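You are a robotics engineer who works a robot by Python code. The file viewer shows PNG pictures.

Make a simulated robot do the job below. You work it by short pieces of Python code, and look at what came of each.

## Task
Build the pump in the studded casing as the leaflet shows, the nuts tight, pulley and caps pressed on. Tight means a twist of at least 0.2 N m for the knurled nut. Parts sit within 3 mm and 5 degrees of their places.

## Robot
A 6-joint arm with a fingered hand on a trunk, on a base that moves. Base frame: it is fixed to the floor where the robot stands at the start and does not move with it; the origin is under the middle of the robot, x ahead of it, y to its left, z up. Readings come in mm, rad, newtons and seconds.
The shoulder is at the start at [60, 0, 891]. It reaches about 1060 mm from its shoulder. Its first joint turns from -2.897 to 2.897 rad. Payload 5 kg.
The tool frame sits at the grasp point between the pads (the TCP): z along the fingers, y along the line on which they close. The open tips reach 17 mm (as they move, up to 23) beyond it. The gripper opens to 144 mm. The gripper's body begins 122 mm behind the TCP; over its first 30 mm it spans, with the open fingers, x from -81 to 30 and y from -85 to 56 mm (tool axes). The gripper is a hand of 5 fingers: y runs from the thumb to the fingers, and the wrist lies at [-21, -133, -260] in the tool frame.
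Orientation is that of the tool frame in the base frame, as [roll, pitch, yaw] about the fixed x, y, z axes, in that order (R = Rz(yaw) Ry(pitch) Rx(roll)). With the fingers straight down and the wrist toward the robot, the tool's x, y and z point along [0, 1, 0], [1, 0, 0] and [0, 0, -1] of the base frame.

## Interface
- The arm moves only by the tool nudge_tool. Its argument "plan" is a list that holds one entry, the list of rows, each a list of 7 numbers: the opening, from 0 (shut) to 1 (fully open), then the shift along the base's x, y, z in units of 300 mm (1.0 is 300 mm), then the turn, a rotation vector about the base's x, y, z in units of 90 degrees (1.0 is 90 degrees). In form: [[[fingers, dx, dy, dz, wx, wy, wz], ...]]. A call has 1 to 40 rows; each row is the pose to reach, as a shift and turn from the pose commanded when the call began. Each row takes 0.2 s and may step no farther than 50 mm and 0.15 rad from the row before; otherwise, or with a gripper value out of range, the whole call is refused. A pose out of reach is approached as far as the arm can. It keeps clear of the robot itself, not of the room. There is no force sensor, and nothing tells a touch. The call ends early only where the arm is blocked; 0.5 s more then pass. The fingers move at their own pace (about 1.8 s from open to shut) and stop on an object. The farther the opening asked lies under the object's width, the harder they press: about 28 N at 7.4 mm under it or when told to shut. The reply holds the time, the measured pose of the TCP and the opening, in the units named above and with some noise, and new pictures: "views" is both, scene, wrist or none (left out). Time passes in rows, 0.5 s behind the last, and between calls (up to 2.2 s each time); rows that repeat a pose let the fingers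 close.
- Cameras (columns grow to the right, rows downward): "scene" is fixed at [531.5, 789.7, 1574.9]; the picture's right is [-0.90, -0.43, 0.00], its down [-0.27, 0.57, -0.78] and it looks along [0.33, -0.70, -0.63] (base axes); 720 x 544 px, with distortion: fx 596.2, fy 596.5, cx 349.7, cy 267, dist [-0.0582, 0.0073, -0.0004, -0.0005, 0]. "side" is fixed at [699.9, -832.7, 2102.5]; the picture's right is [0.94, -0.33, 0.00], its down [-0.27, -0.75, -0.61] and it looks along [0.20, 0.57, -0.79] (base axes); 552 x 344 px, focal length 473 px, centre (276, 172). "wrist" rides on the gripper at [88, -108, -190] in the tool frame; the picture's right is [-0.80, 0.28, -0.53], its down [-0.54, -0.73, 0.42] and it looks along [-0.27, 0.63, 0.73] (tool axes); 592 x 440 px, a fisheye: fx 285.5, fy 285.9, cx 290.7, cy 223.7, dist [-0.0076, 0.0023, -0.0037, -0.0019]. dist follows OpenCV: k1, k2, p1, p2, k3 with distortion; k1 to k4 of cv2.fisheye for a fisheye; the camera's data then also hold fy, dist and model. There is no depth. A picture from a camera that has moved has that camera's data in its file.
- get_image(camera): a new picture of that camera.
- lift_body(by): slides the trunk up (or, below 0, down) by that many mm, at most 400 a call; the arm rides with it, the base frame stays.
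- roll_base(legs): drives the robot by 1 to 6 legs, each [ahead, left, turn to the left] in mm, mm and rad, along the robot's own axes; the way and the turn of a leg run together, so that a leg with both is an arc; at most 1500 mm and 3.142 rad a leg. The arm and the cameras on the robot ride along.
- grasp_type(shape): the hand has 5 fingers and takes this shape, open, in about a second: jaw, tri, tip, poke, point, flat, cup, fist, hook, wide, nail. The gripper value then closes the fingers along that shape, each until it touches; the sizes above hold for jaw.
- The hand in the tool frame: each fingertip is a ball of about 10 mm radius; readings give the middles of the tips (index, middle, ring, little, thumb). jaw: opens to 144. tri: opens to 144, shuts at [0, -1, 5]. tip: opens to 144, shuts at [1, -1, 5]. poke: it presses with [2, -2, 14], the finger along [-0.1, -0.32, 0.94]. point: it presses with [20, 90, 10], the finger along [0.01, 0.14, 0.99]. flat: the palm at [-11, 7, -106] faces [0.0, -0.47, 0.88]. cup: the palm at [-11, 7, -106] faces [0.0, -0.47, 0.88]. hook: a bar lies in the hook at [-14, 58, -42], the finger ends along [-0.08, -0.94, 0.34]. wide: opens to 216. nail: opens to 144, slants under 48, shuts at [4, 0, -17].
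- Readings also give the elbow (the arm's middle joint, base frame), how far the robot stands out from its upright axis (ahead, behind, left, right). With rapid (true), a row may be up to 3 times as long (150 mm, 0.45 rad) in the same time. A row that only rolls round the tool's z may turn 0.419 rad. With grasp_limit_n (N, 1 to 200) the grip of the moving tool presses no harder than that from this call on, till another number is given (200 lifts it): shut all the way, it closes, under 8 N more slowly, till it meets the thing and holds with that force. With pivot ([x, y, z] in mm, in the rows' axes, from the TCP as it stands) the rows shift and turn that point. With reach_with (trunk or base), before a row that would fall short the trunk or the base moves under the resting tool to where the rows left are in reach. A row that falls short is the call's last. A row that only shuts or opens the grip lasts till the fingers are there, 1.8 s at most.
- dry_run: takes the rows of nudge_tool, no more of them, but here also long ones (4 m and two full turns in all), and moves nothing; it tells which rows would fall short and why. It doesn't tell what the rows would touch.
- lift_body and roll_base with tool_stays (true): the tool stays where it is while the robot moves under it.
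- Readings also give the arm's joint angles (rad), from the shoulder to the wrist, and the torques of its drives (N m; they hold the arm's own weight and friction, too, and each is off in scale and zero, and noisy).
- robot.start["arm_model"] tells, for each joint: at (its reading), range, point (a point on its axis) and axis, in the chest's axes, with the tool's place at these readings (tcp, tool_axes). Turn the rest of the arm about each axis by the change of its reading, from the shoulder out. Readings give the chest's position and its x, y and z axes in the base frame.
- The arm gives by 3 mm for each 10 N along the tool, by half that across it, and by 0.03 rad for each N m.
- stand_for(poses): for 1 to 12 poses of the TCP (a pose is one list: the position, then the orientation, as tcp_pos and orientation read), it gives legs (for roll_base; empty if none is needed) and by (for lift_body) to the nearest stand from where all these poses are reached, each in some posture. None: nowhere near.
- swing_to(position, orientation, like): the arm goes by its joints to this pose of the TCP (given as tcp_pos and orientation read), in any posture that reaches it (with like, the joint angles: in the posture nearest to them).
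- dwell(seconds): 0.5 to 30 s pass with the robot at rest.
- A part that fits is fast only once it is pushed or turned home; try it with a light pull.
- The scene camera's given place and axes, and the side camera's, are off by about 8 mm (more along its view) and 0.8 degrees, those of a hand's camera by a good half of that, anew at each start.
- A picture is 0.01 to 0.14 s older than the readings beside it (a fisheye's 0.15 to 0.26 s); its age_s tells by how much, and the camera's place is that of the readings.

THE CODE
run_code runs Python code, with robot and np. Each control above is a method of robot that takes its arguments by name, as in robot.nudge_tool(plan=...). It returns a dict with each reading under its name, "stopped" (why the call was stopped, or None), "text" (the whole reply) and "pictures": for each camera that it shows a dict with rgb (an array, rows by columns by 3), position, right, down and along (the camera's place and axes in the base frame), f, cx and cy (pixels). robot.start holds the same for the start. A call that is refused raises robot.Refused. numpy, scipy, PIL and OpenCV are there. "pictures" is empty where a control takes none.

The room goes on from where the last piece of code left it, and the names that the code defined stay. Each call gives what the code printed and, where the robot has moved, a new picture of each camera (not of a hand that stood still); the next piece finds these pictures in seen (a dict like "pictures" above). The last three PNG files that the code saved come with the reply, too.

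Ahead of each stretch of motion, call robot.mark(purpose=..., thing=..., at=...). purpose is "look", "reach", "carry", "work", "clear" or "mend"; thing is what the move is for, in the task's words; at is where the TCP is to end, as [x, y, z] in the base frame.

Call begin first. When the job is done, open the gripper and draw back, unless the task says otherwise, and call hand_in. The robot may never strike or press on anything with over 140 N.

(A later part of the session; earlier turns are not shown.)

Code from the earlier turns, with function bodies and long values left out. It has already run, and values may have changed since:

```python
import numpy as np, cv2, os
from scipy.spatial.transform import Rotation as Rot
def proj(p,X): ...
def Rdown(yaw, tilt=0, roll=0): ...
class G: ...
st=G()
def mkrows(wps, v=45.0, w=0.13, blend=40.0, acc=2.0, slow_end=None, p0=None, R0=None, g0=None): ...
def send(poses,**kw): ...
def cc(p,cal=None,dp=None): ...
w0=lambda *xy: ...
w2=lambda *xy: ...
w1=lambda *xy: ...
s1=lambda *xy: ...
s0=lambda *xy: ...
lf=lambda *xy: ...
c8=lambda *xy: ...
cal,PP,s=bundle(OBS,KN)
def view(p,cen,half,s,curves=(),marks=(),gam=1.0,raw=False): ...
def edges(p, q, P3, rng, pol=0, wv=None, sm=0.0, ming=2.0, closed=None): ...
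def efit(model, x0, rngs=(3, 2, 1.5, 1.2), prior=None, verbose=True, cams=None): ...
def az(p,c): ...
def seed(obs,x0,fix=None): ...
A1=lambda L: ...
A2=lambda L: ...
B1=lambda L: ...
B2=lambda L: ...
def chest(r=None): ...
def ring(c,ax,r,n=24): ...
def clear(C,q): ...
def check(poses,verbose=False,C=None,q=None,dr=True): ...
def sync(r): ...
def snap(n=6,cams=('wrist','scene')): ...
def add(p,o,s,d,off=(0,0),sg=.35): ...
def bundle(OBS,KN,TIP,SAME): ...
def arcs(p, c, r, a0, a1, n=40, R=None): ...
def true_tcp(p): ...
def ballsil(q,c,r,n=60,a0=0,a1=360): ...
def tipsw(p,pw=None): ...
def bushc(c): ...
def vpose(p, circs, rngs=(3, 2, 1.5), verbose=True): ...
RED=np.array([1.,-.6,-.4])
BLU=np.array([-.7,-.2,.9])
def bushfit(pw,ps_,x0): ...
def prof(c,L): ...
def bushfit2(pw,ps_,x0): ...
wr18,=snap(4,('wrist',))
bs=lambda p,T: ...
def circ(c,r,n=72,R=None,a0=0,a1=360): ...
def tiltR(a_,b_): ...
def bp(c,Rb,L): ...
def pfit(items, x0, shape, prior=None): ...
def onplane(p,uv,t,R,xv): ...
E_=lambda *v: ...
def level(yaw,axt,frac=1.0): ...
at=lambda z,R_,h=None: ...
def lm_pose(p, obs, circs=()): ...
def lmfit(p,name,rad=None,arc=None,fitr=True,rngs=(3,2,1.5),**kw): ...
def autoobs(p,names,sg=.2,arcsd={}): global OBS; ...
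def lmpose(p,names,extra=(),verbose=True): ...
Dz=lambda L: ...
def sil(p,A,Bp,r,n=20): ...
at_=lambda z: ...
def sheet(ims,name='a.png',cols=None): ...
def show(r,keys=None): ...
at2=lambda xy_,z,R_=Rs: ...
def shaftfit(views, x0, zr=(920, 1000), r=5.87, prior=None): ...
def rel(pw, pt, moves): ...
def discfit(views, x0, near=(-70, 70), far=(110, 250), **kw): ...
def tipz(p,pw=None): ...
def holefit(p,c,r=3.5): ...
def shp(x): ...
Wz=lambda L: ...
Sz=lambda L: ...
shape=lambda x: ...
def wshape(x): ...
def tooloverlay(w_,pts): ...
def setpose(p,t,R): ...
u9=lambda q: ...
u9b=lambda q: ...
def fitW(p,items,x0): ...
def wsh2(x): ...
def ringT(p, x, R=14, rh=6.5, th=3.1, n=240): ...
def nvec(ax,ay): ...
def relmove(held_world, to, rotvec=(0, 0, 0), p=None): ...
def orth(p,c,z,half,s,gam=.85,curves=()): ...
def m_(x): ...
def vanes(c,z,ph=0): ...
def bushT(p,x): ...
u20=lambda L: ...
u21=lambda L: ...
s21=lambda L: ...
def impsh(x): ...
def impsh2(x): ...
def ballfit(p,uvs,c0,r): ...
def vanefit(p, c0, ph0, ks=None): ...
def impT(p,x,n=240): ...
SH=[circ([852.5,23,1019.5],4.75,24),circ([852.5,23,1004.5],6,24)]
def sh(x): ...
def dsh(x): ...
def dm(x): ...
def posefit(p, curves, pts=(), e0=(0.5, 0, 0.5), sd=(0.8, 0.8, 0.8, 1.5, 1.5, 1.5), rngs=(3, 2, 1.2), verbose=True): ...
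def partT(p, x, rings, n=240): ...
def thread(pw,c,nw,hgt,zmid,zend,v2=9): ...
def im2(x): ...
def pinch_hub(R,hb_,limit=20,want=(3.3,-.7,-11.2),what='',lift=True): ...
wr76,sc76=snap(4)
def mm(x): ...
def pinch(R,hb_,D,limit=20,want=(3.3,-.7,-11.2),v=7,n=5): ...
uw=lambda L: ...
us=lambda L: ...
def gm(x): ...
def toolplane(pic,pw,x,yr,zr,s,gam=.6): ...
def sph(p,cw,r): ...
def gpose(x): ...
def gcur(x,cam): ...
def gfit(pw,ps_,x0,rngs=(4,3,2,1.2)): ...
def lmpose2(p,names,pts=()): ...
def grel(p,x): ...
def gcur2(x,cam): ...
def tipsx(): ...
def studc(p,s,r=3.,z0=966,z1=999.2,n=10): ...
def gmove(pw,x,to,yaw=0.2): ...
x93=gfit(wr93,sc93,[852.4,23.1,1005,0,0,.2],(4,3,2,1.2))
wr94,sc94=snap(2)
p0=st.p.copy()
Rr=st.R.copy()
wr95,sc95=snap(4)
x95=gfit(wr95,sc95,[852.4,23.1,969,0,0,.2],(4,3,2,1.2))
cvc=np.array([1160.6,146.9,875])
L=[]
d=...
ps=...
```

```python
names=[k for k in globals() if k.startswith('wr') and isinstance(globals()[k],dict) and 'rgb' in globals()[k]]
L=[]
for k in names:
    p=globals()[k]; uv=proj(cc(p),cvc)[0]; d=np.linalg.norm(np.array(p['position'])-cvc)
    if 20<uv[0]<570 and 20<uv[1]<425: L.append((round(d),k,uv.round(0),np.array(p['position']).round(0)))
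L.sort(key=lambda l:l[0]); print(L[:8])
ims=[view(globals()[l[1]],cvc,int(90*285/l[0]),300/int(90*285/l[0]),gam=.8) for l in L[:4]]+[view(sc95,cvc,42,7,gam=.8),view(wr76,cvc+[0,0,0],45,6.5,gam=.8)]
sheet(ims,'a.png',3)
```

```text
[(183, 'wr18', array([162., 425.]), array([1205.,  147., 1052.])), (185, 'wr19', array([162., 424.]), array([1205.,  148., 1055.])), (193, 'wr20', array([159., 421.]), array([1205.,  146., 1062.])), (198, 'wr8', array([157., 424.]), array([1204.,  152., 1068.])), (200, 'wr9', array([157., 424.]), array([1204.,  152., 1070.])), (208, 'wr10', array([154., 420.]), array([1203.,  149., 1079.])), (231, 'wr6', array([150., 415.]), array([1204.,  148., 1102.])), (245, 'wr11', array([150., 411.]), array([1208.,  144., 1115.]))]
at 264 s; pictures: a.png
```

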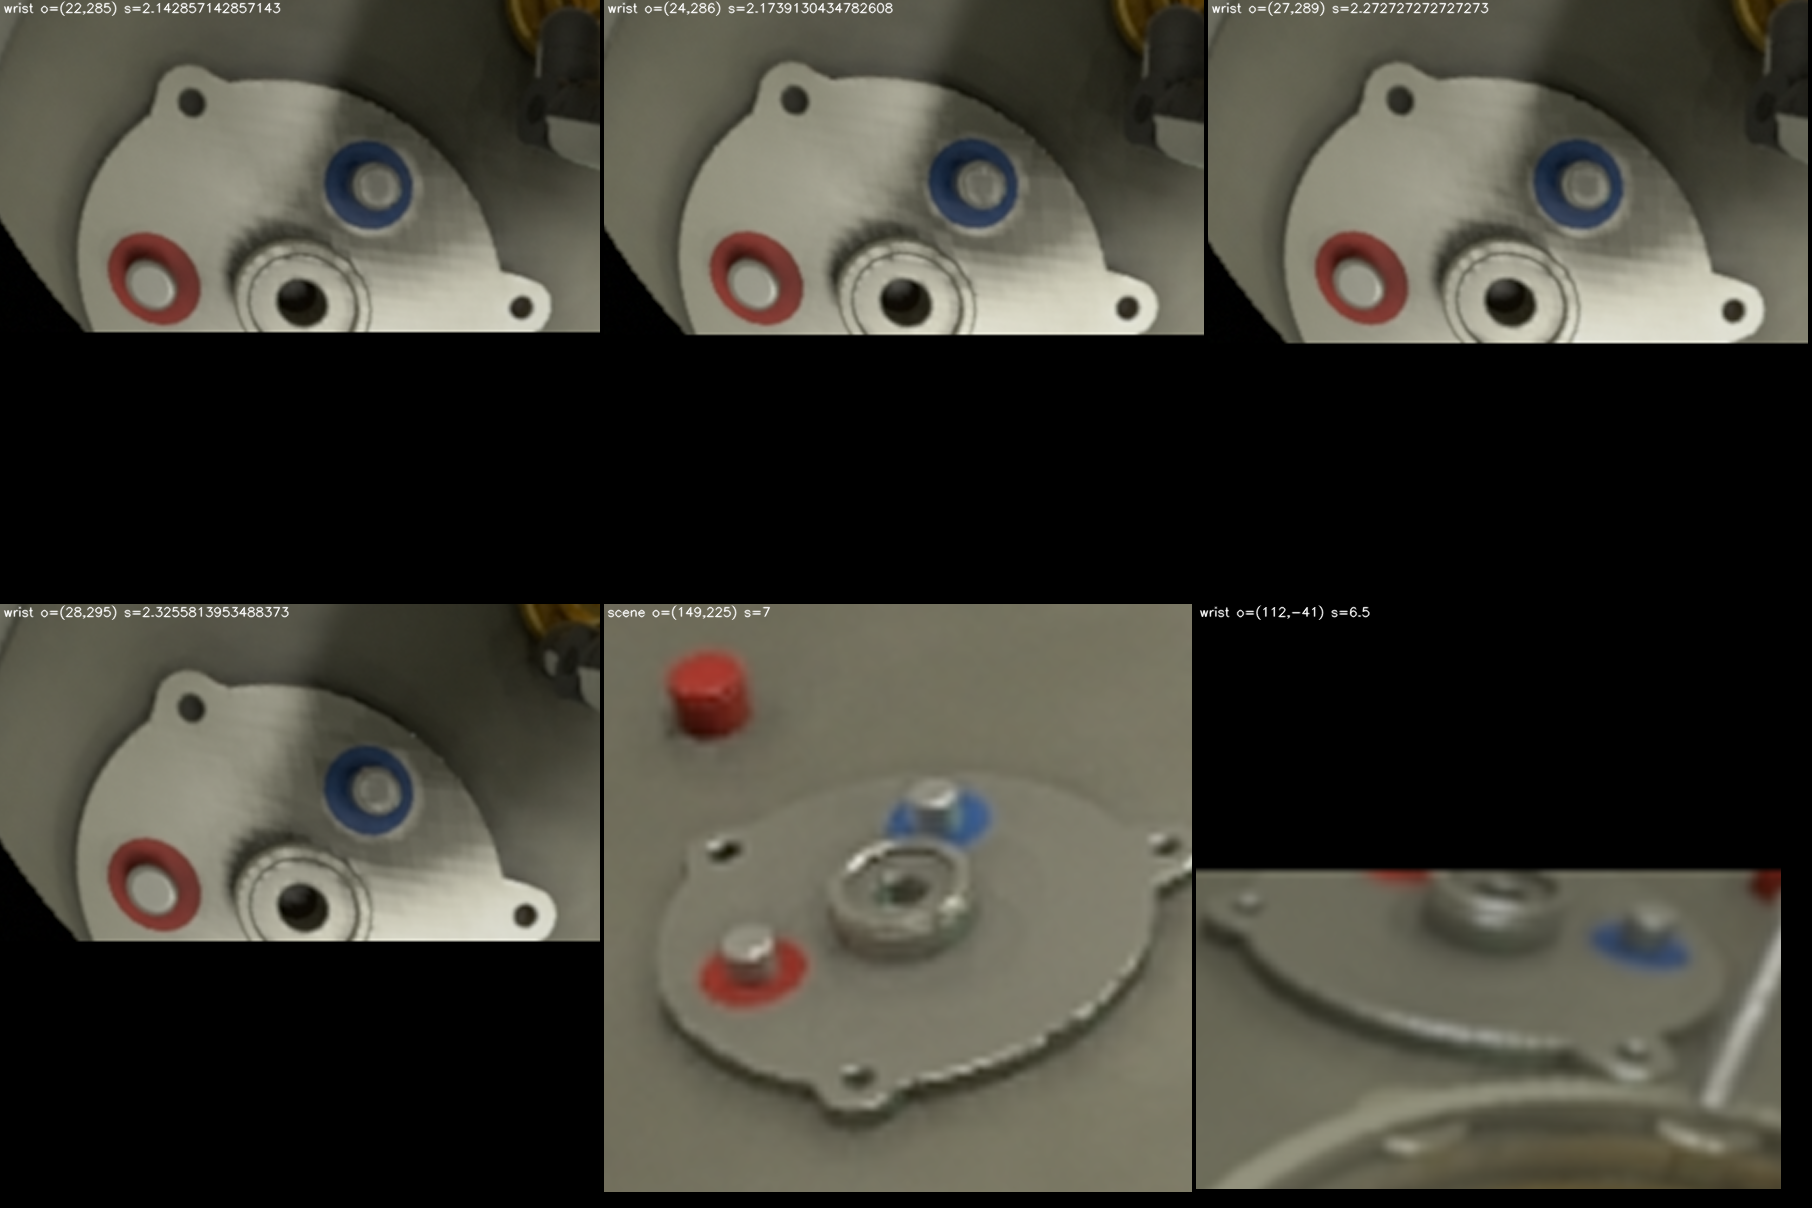

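```python
print([ (k,'dp' in globals()[k]) for k in ('wr18','wr19','wr20','wr8','wr4')])
C0=np.array([1160.6,146.9,869.35])
CH=np.array([PP[k]-C0 for k in ('covH1','covH2','covH3')]); CH[:,2]=0
CP=np.array([PP['covB']-C0,PP['covR']-C0]); CP[:,2]=0
def covm(c=C0,M=np.eye(3),hb=11.5,rb=18.3):
    f=lambda v:c+M@np.array(v,float)
    return [circ(c,65.5,120,M),circ(f([0,0,hb]),rb,50,M),circ(c,rb,50,M),circ(f([0,0,hb]),14.6,40,M),np.vstack([circ(f(h),4,14,M) for h in CH]),np.vstack([circ(f(h),13.8,30,M) for h in CP]+[circ(f(h+[0,0,9.4]),6.3,18,M) for h in CP])]
cm=covm()
sheet([view(wr18,(170,400),(85,42),9,cm,gam=.8),view(sc95,cvc,(42,30),12,cm,gam=.8),view(wr95,cvc,(42,30),12,cm,gam=.8)],'a.png',1)
```

```text
[('wr18', True), ('wr19', True), ('wr20', True), ('wr8', True), ('wr4', True)]
scaled 0.8605072463768116
at 264 s; pictures: a.png
```

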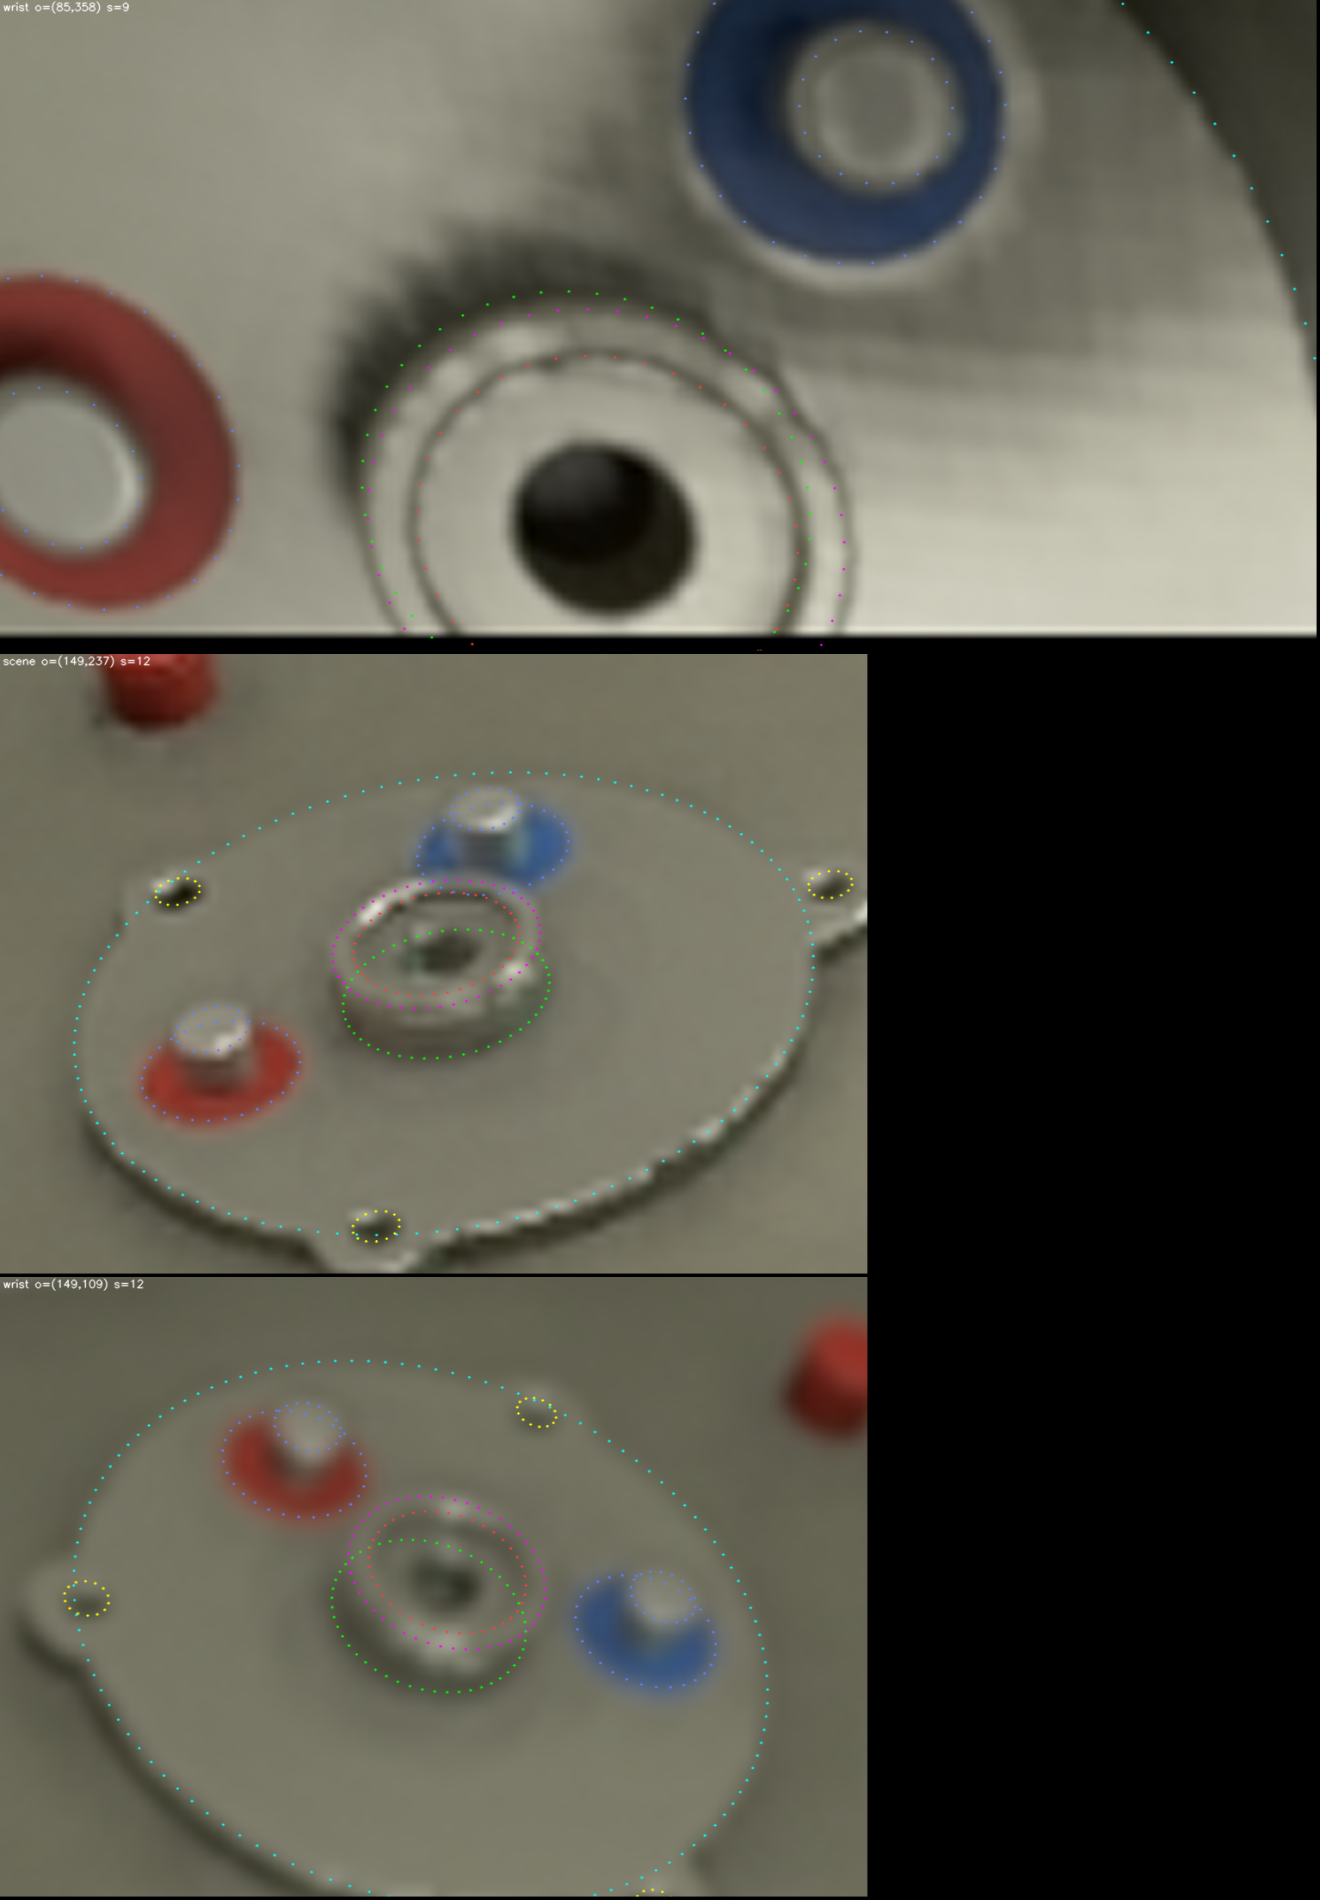

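```python
robot.mark(purpose="reach",thing="cover",at=[1160,144,864])
Rg=Rdown(18)
pg=C0+[0,0,-5.9+.5]-Rg@np.array([3.3,-.7,0])-[.5,0,.5]
ph=pg+[0,0,24]
ps=mkrows([((1020,135,1040),Rdown(5),70),((1150,145,950),Rg,46),(ph,Rg,45)],v=42,blend=[60,30],slow_end=(15,12),g0=144)
check(ps); print(pg)
r=robot.grasp_type(shape='nail'); st.gap=144; st.last=r
r=send(ps+[ps[-1]],grasp_limit_n=30)
print(tipsx())
wr96,sc96=snap(4)
cm=covm(hb=11.8,rb=18.7)
sheet([view(wr96,cvc,(110,100),4.5,cm,gam=.8),view(sc96,cvc+[0,0,15],(50,45),9,cm,gam=.8)],'a.png',2)
```

```text
n 14 min clear [41 53 34] max dq 0.11 min|q6| 0.56 q end [-0.59  0.95  0.    1.24 -0.87  0.56  0.97]
every row is in reach
[1161.785  143.978  863.45 ]
t 269.4 tcp [1162.8, 145.1, 889.1] yaw 17.8 gap 43.8 q [-0.59  0.94  1.24 -0.87  0.57  0.96] tq [ -0.4 -25.4 -20.2  -0.8  -0.9  -0.1] chest 1180.0 tips [2.4, 31.6, -16.1] [-12.9, -5.5, -67.1] [2.2, -34.1, -17.9]
  rows 15 err [1.  1.1 1.6] [-0.002  0.001 -0.003]
[[  2.1  32.5 -16.5]
 [-12.1  -4.8 -67.5]
 [  2.5 -33.6 -18.5]]
  cam-tcp err [-0.5   0.71  1.83] [-0.004  0.003 -0.004]
at 269 s; pictures: scene, wrist, side, a.png
```

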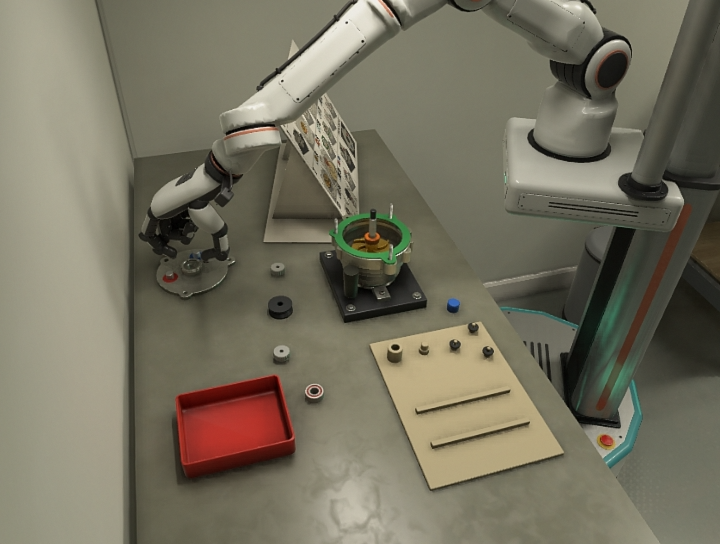

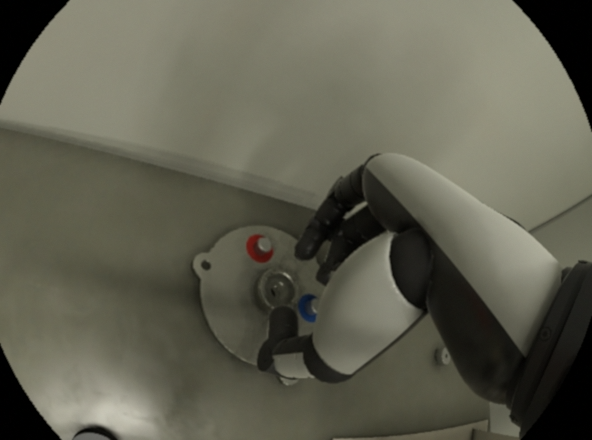

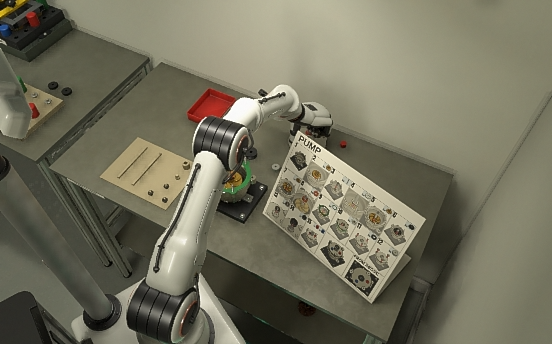

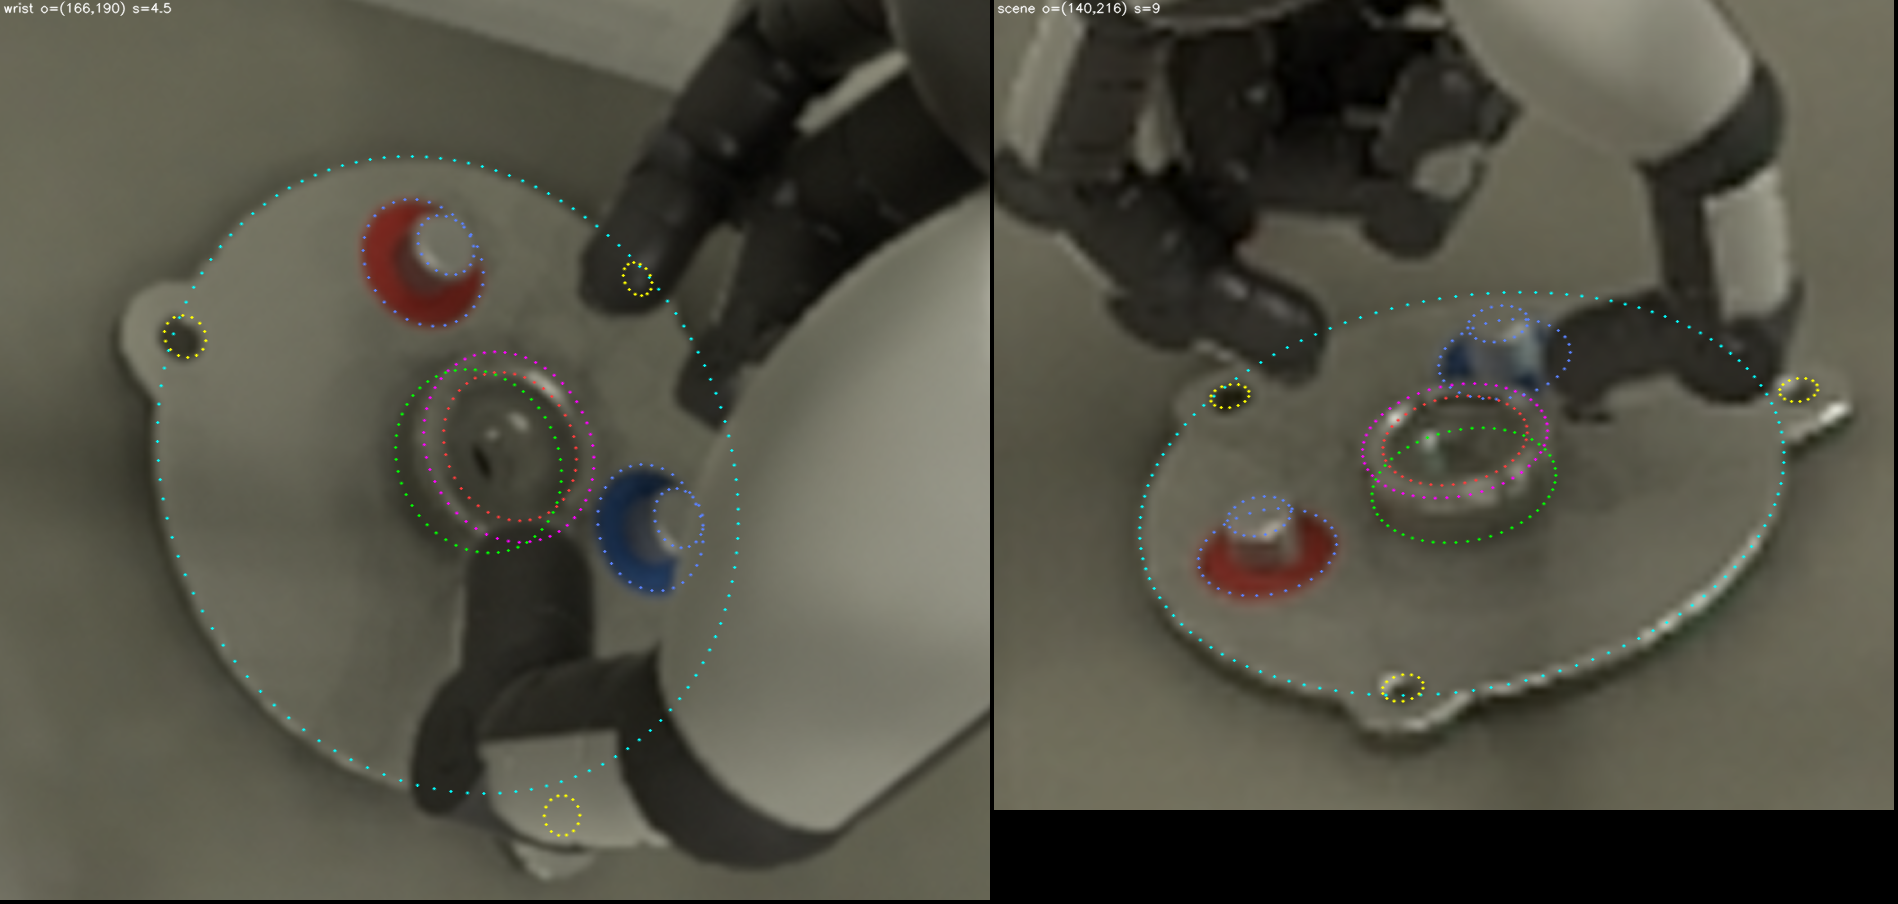

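```python
cur=[(circ(C0,66,40,None,-2,105)[8:],{}),(circ(C0,66,30,None,130,195),{}),(circ(C0+CP[1],13.8,24,None,30,250),dict(wv=RED)),(circ(C0+CP[0],13.8,24,None,60,230),dict(wv=BLU)),(circ(C0+CH[2],4,14),{})]
t,R=posefit(wr96,cur)
hb=R.T@(C0-t); print(hb, Rot.from_matrix(R@st.R.T).as_rotvec())
sheet([view(wr96,cvc,(85,80),5.5,covm(hb=11.8,rb=18.7),gam=.8)],'a.png')
```

```text
dp [ 0.71  0.42  0.42  0.62 -0.91  0.21] true-cmd [0.21 1.13 2.25] n [32, 30, 24, 24, 14] med 0.51
[ 2.19  -0.72  20.346] [-0.004  0.002 -0.004]
at 269 s; pictures: a.png
```

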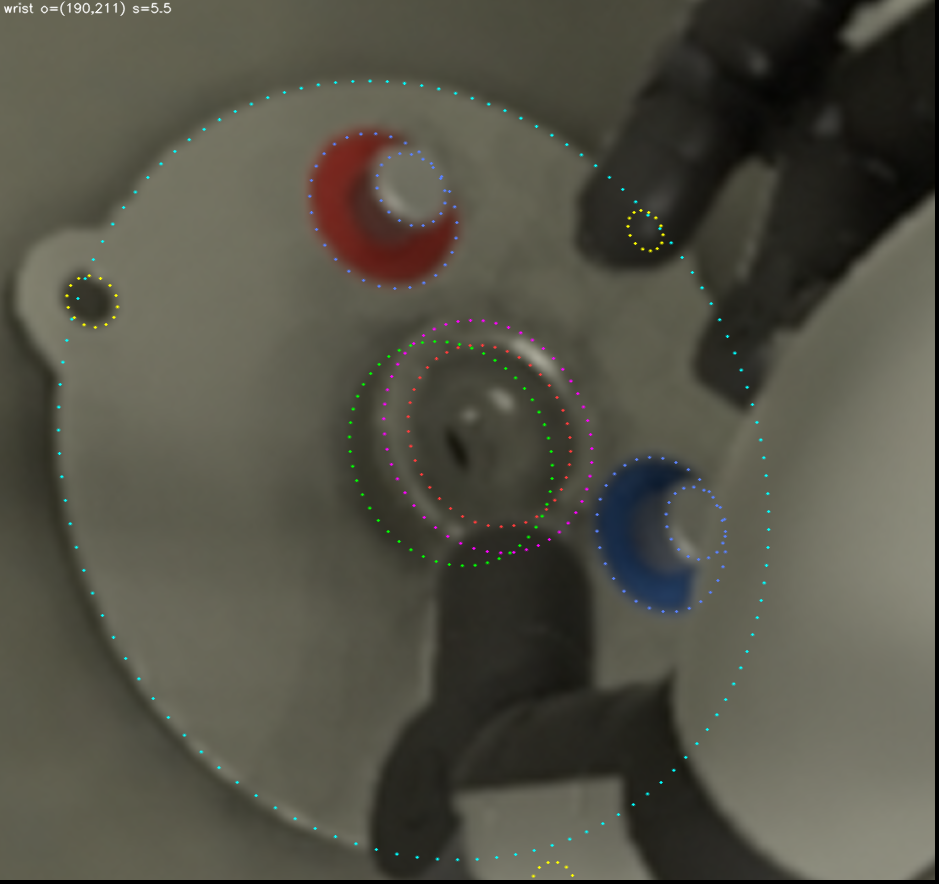

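```python
pg=st.p+R@(hb-np.array([2.9,-.7,-5.1])); Rr=st.R.copy()
ps=mkrows([(pg,Rr,44)],v=7,acc=1.2)+[(pg,Rr,38)]+[(pg,Rr,0)]*6
r=send(ps,grasp_limit_n=30)
tp=tipsx(); print(tp,np.linalg.norm(tp[0]-tp[2]))
wr97,sc97=snap(4)
def covc(x,cam,hb_=11.8):
    c,M=gpose(x); f=lambda v:c+M@np.array(v,float)
    if cam=='w': o=[(circ(c,66,30,M,30,105),{}),(circ(c,66,26,M,130,190),{}),(circ(f(CP[1]),13.8,24,M,30,250),dict(wv=RED)),(circ(f(CP[0]),13.8,16,M,80,200),dict(wv=BLU)),(circ(f(CH[2]),3.8,14,M),{})]
    return o
cm=covm(hb=11.8,rb=18.7)
sheet([view(wr97,cvc,(100,90),5,cm,gam=.8),view(sc97,cvc+[0,0,10],(45,40),10,cm,gam=.8)],'a.png',2)
```

```text
t 272.6 tcp [1161.5, 142.2, 864.6] yaw 17.7 gap 33.0 q [-0.59  0.98  1.24 -0.91  0.54  1.02] tq [ -0.6 -24.7 -19.2  -0.8  -1.   -0.1] chest 1180.0 tips [2.4, 26.8, -16.8] [-12.1, -3.8, -82.6] [3.2, -26.1, -18.9]
  rows 12 err [-0.4 -1.   2.6] [-0.001  0.001 -0.005]
[[  2.8  26.2 -17. ]
 [-12.6  -4.  -83. ]
 [  2.8 -25.3 -19. ]] 51.53882032022076
  cam-tcp err [-0.57 -1.58  2.48] [-0.004  0.003 -0.004]
scaled 0.9958071278825996
at 273 s; pictures: scene, wrist, side, a.png
```

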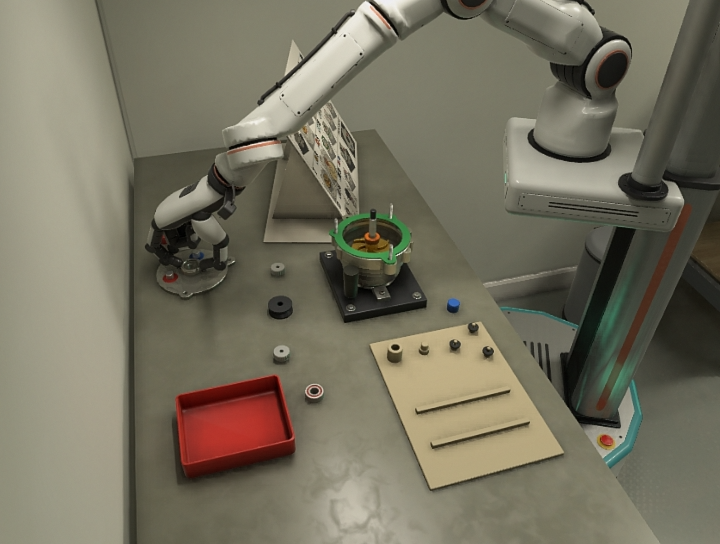

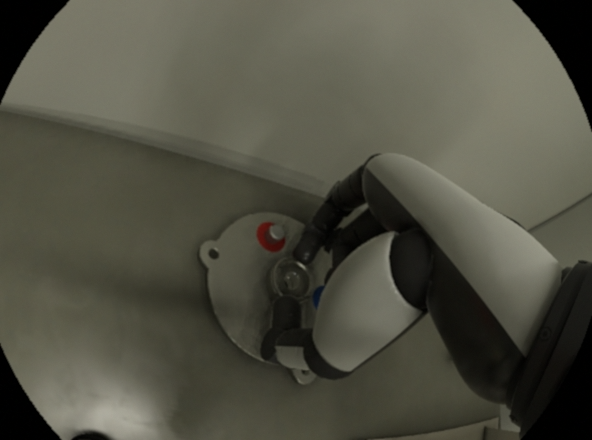

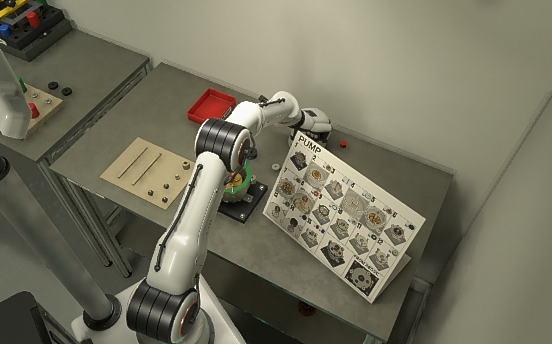

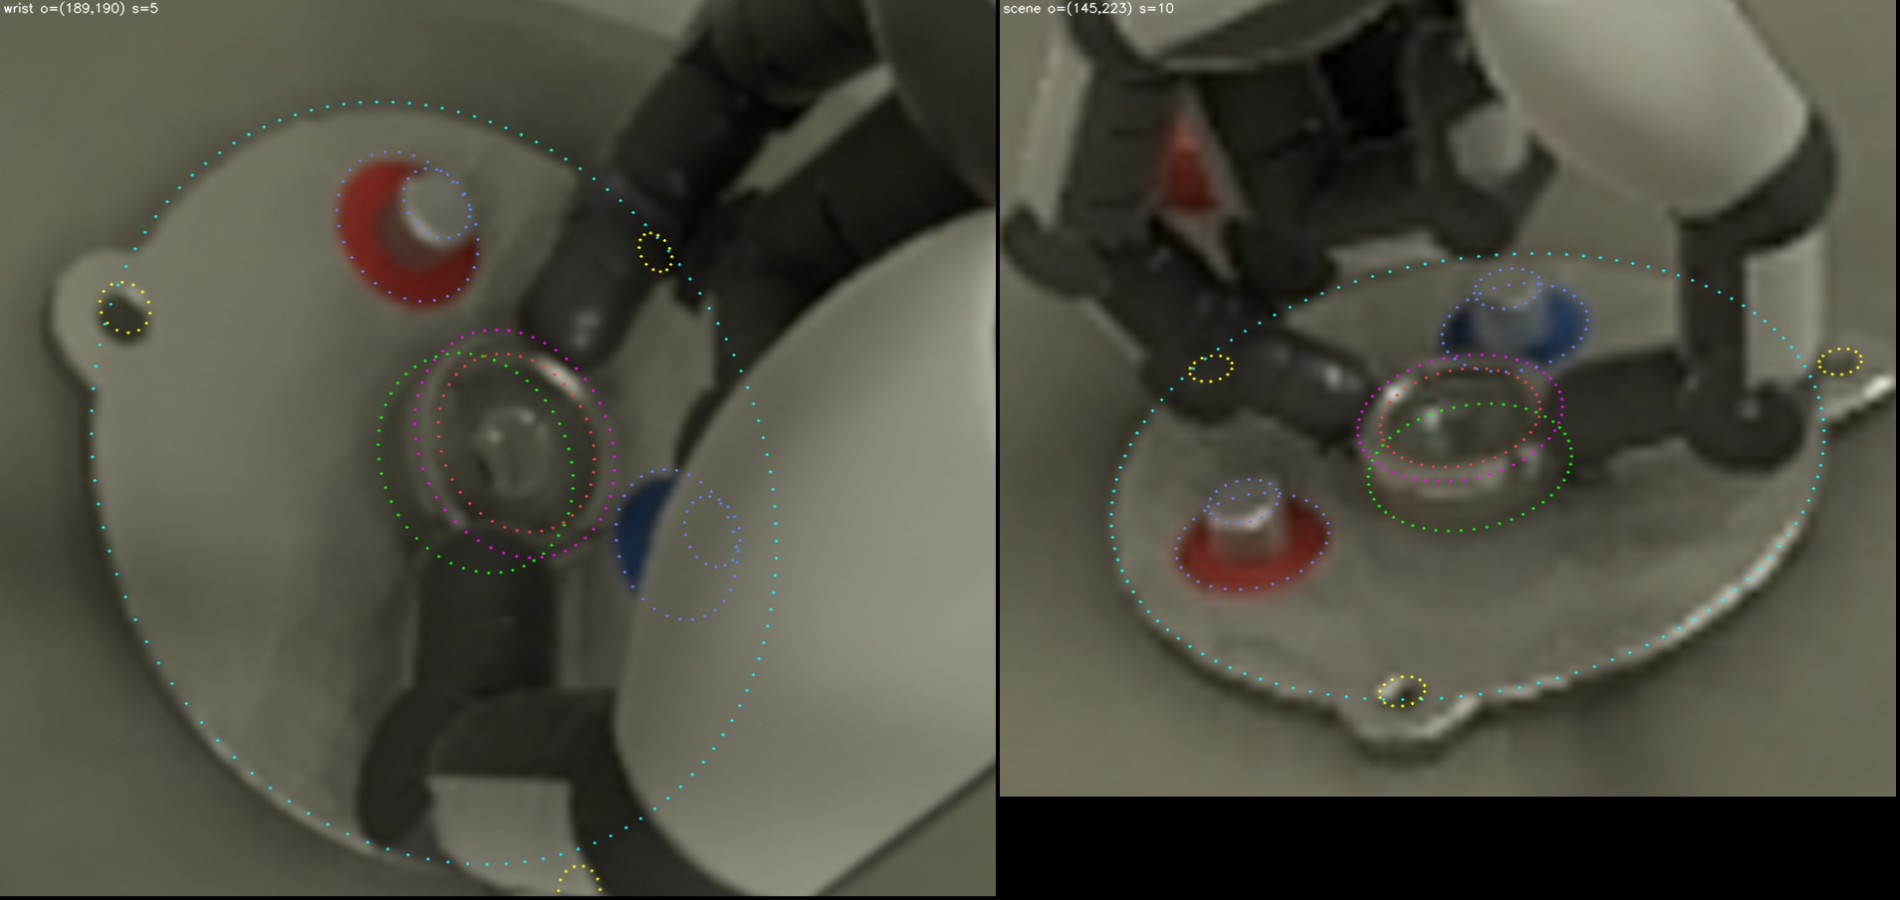

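```python
robot.mark(purpose="carry",thing="cover",at=[852.5,23,972])
pu=pg+[0,0,14]
r=send(mkrows([(pu,Rr,0)],v=4,acc=1.2)+[(pu,Rr,0)]*2)
tp=tipsx(); print(tp,np.linalg.norm(tp[0]-tp[2]))
wr98,sc98=snap(4)
def covc(x,cam):
    c,M=gpose(x); f=lambda v:c+M@np.array(v,float)
    if cam=='w': return [dict(P=circ(c,66,30,M,40,105)),dict(P=circ(c,66,26,M,130,185)),dict(P=circ(f(CP[1]),14,24,M,30,250),wv=RED),dict(P=circ(f(CH[2]),3.8,14,M)),dict(P=circ(f(CH[2]),10.9,12,M,60,175))]
    return [dict(P=circ(c,66,26,M,30,105)),dict(P=circ(c,66,26,M,130,220)),dict(P=circ(f(CP[1]),14,24,M,-30,200),wv=RED),dict(P=circ(f(CP[0]),14,10,M,-80,0),wv=BLU),dict(P=circ(f(CP[0]),14,10,M,170,260),wv=BLU)]
def cfit(pw,ps_,x0,rngs=(4,3,2,1.2),prior=None):
    return efit(lambda x:[dict(p=pw,**d) for d in covc(x,'w')]+[dict(p=ps_,**d) for d in covc(x,'s')],x0,rngs,prior=prior)
x97=cfit(wr97,sc97,np.r_[C0,0,0,0]); x98=cfit(wr98,sc98,x97+[0,0,12,0,0,0],(6,4,3,2,1.2))
for p,x in ((wr97,x97),(wr98,x98)):
    t,R=true_tcp(p); c,M=gpose(x); print(R.T@(c-t),R.T@M[:,2])
c,M=gpose(x98); cm=covm(c,M,11.8,18.7)
sheet([view(wr98,(285,285),(100,90),4.6,cm,gam=.8),view(sc98,cvc+[0,0,10],(45,40),10,cm,gam=.8)],'a.png',2)
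```

```text
t 274.1 tcp [1162.2, 143.8, 876.0] yaw 17.8 gap 28.8 q [-0.59  0.96  1.24 -0.89  0.55  1.  ] tq [  0.  -26.9 -21.9  -0.9  -0.9  -0. ] chest 1180.0 tips [3.9, 25.2, -16.0] [-12.4, -3.4, -84.5] [1.8, -26.4, -17.2]
  rows 7 err [ 0.3  0.6 -0. ] [-0.002  0.001 -0.003]
[[  4.1  25.6 -16. ]
 [-11.9  -2.8 -84. ]
 [  1.8 -25.6 -17. ]] 51.26138897845044
  cam-tcp err [ 0.61 -0.74  1.58] [-0.003  0.001 -0.002]
fit [1161.27  145.44  867.6    -1.31   -0.71    0.1 ] +- [0.29 0.14 0.62 0.64 0.39 0.29] n [30, 26, 24, 14, 12, 26, 25, 22, 5, 10] med 0.225
fit [1161.35  147.69  872.54    1.14   -0.35    4.46] +- [0.29 0.14 0.61 0.6  0.48 0.35] n [30, 25, 24, 14, 12, 26, 26, 23, 6, 10] med 0.253
[ 3.652  1.057 -3.136] [ 0.022 -0.009 -1.   ]
[5.357 0.48  5.028] [-0.02  -0.014 -1.   ]
at 274 s; pictures: scene, wrist, side, a.png
```

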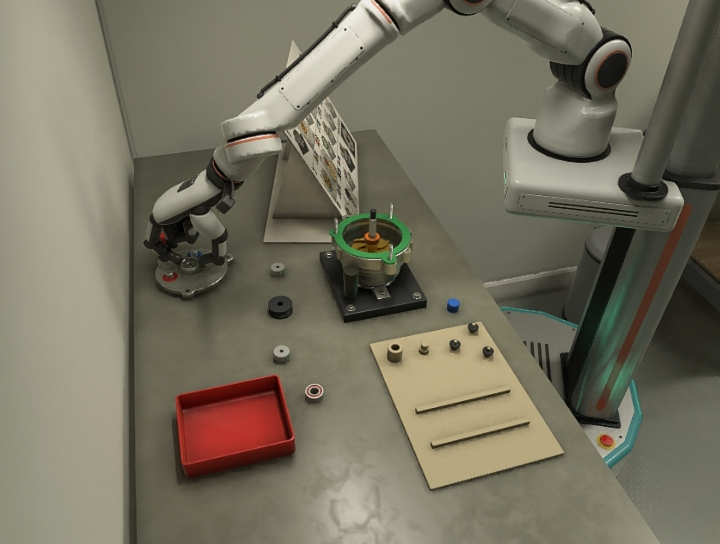

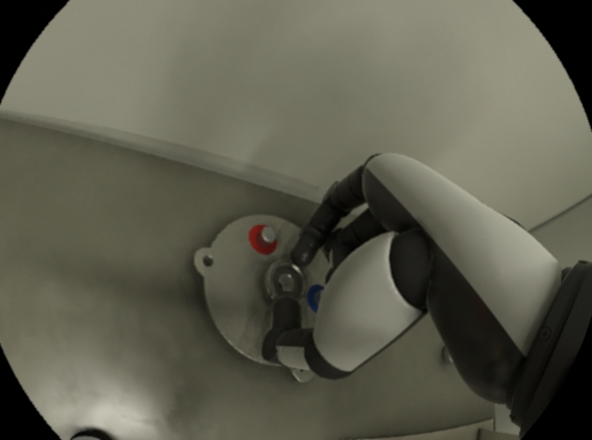

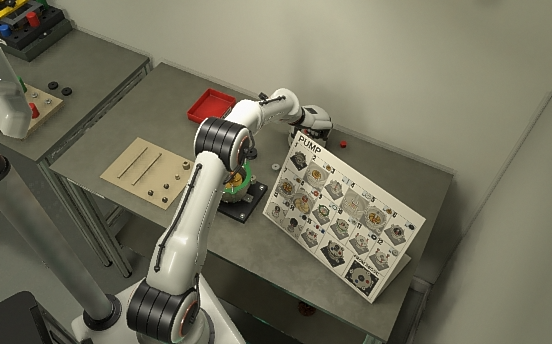

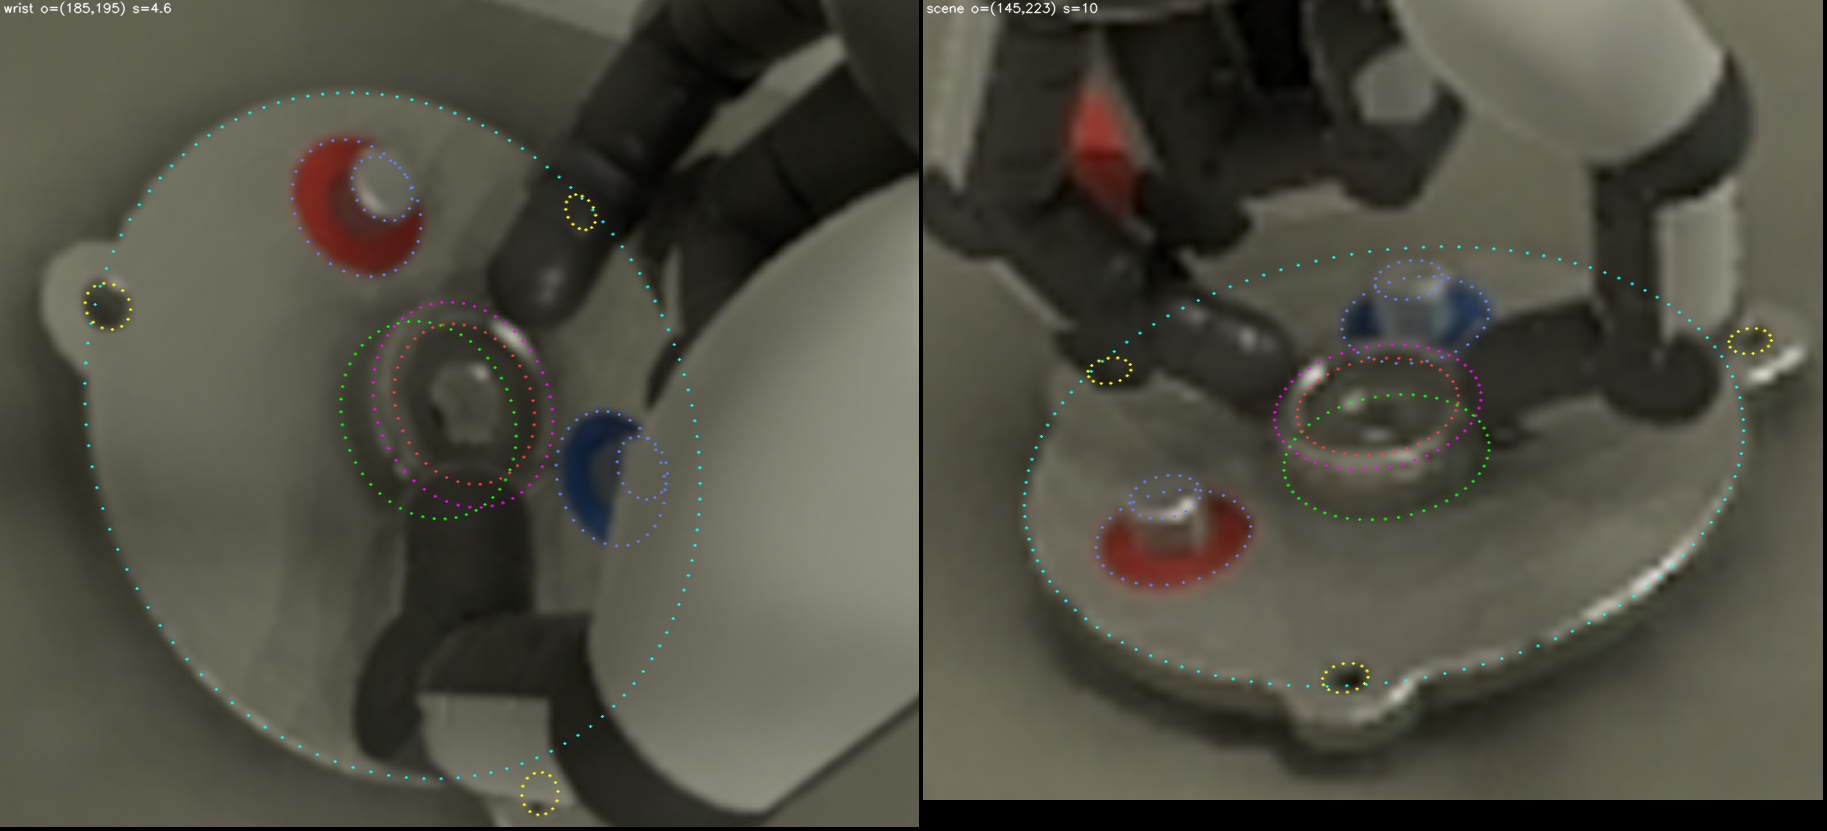

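```python
pu=st.p+[0,0,15]
r=send(mkrows([(pu,Rr,0)],v=2.5,acc=1.5))
tp=tipsx(); print(tp,np.linalg.norm(tp[0]-tp[2]))
wr99,sc99=snap(4)
x99=cfit(wr99,sc99,x98+[0,0,15,0,0,0],(6,4,3,2,1.2))
t,R=true_tcp(wr99); c,M=gpose(x99); print(R.T@(c-t),R.T@M[:,2])
def redc(p,u0,h=18):
    im=p['f32'] if 'f32' in p else p['rgb'].astype(np.float32); x0,y0=u0; w_=im[y0-h:y0+h+1,x0-h:x0+h+1]; m=np.clip((w_[...,0]-w_[...,1])/(w_.sum(-1)+20)-.08,0,.15); yy,xx=np.mgrid[-h:h+1,-h:h+1]
    return np.round([x0+(m*xx).sum()/m.sum(),y0+(m*yy).sum()/m.sum()],2)
print([redc(p,(264,240),24) for p in (wr97,wr98,wr99)])
sheet([view(wr98,(270,285),(85,80),5.4,gam=.8,raw=True),view(wr99,(270,285),(85,80),5.4,gam=.8,raw=True)],'a.png',2)
```

```text
t 276.2 tcp [1162.0, 142.5, 892.3] yaw 17.8 gap 28.5 q [-0.59  0.93  1.25 -0.87  0.57  0.96] tq [ -0.3 -27.  -22.1  -0.9  -0.9   0. ] chest 1180.0 tips [3.9, 25.2, -16.0] [-12.4, -3.4, -84.5] [3.0, -26.1, -16.4]
  rows 8 err [ 0.1 -0.7  1.3] [-0.002  0.001 -0.003]
[[  4.1  25.6 -16. ]
 [-11.9  -2.8 -84. ]
 [  2.8 -25.3 -17. ]] 50.92641750604494
  cam-tcp err [ 0.1  -0.51  2.42] [-0.004  0.    -0.003]
fit [1160.79  148.44  888.52    1.49   -0.11    2.95] +- [0.37 0.17 0.69 0.69 0.55 0.37] n [30, 26, 24, 14, 10, 24, 26, 23, 6, 10] med 0.306
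[5.872 0.582 4.883] [-0.028 -0.011 -1.   ]
[array([268.17, 238.24]), array([260.09, 240.68]), array([260.68, 239.98])]
at 276 s; pictures: scene, wrist, side, a.png
```

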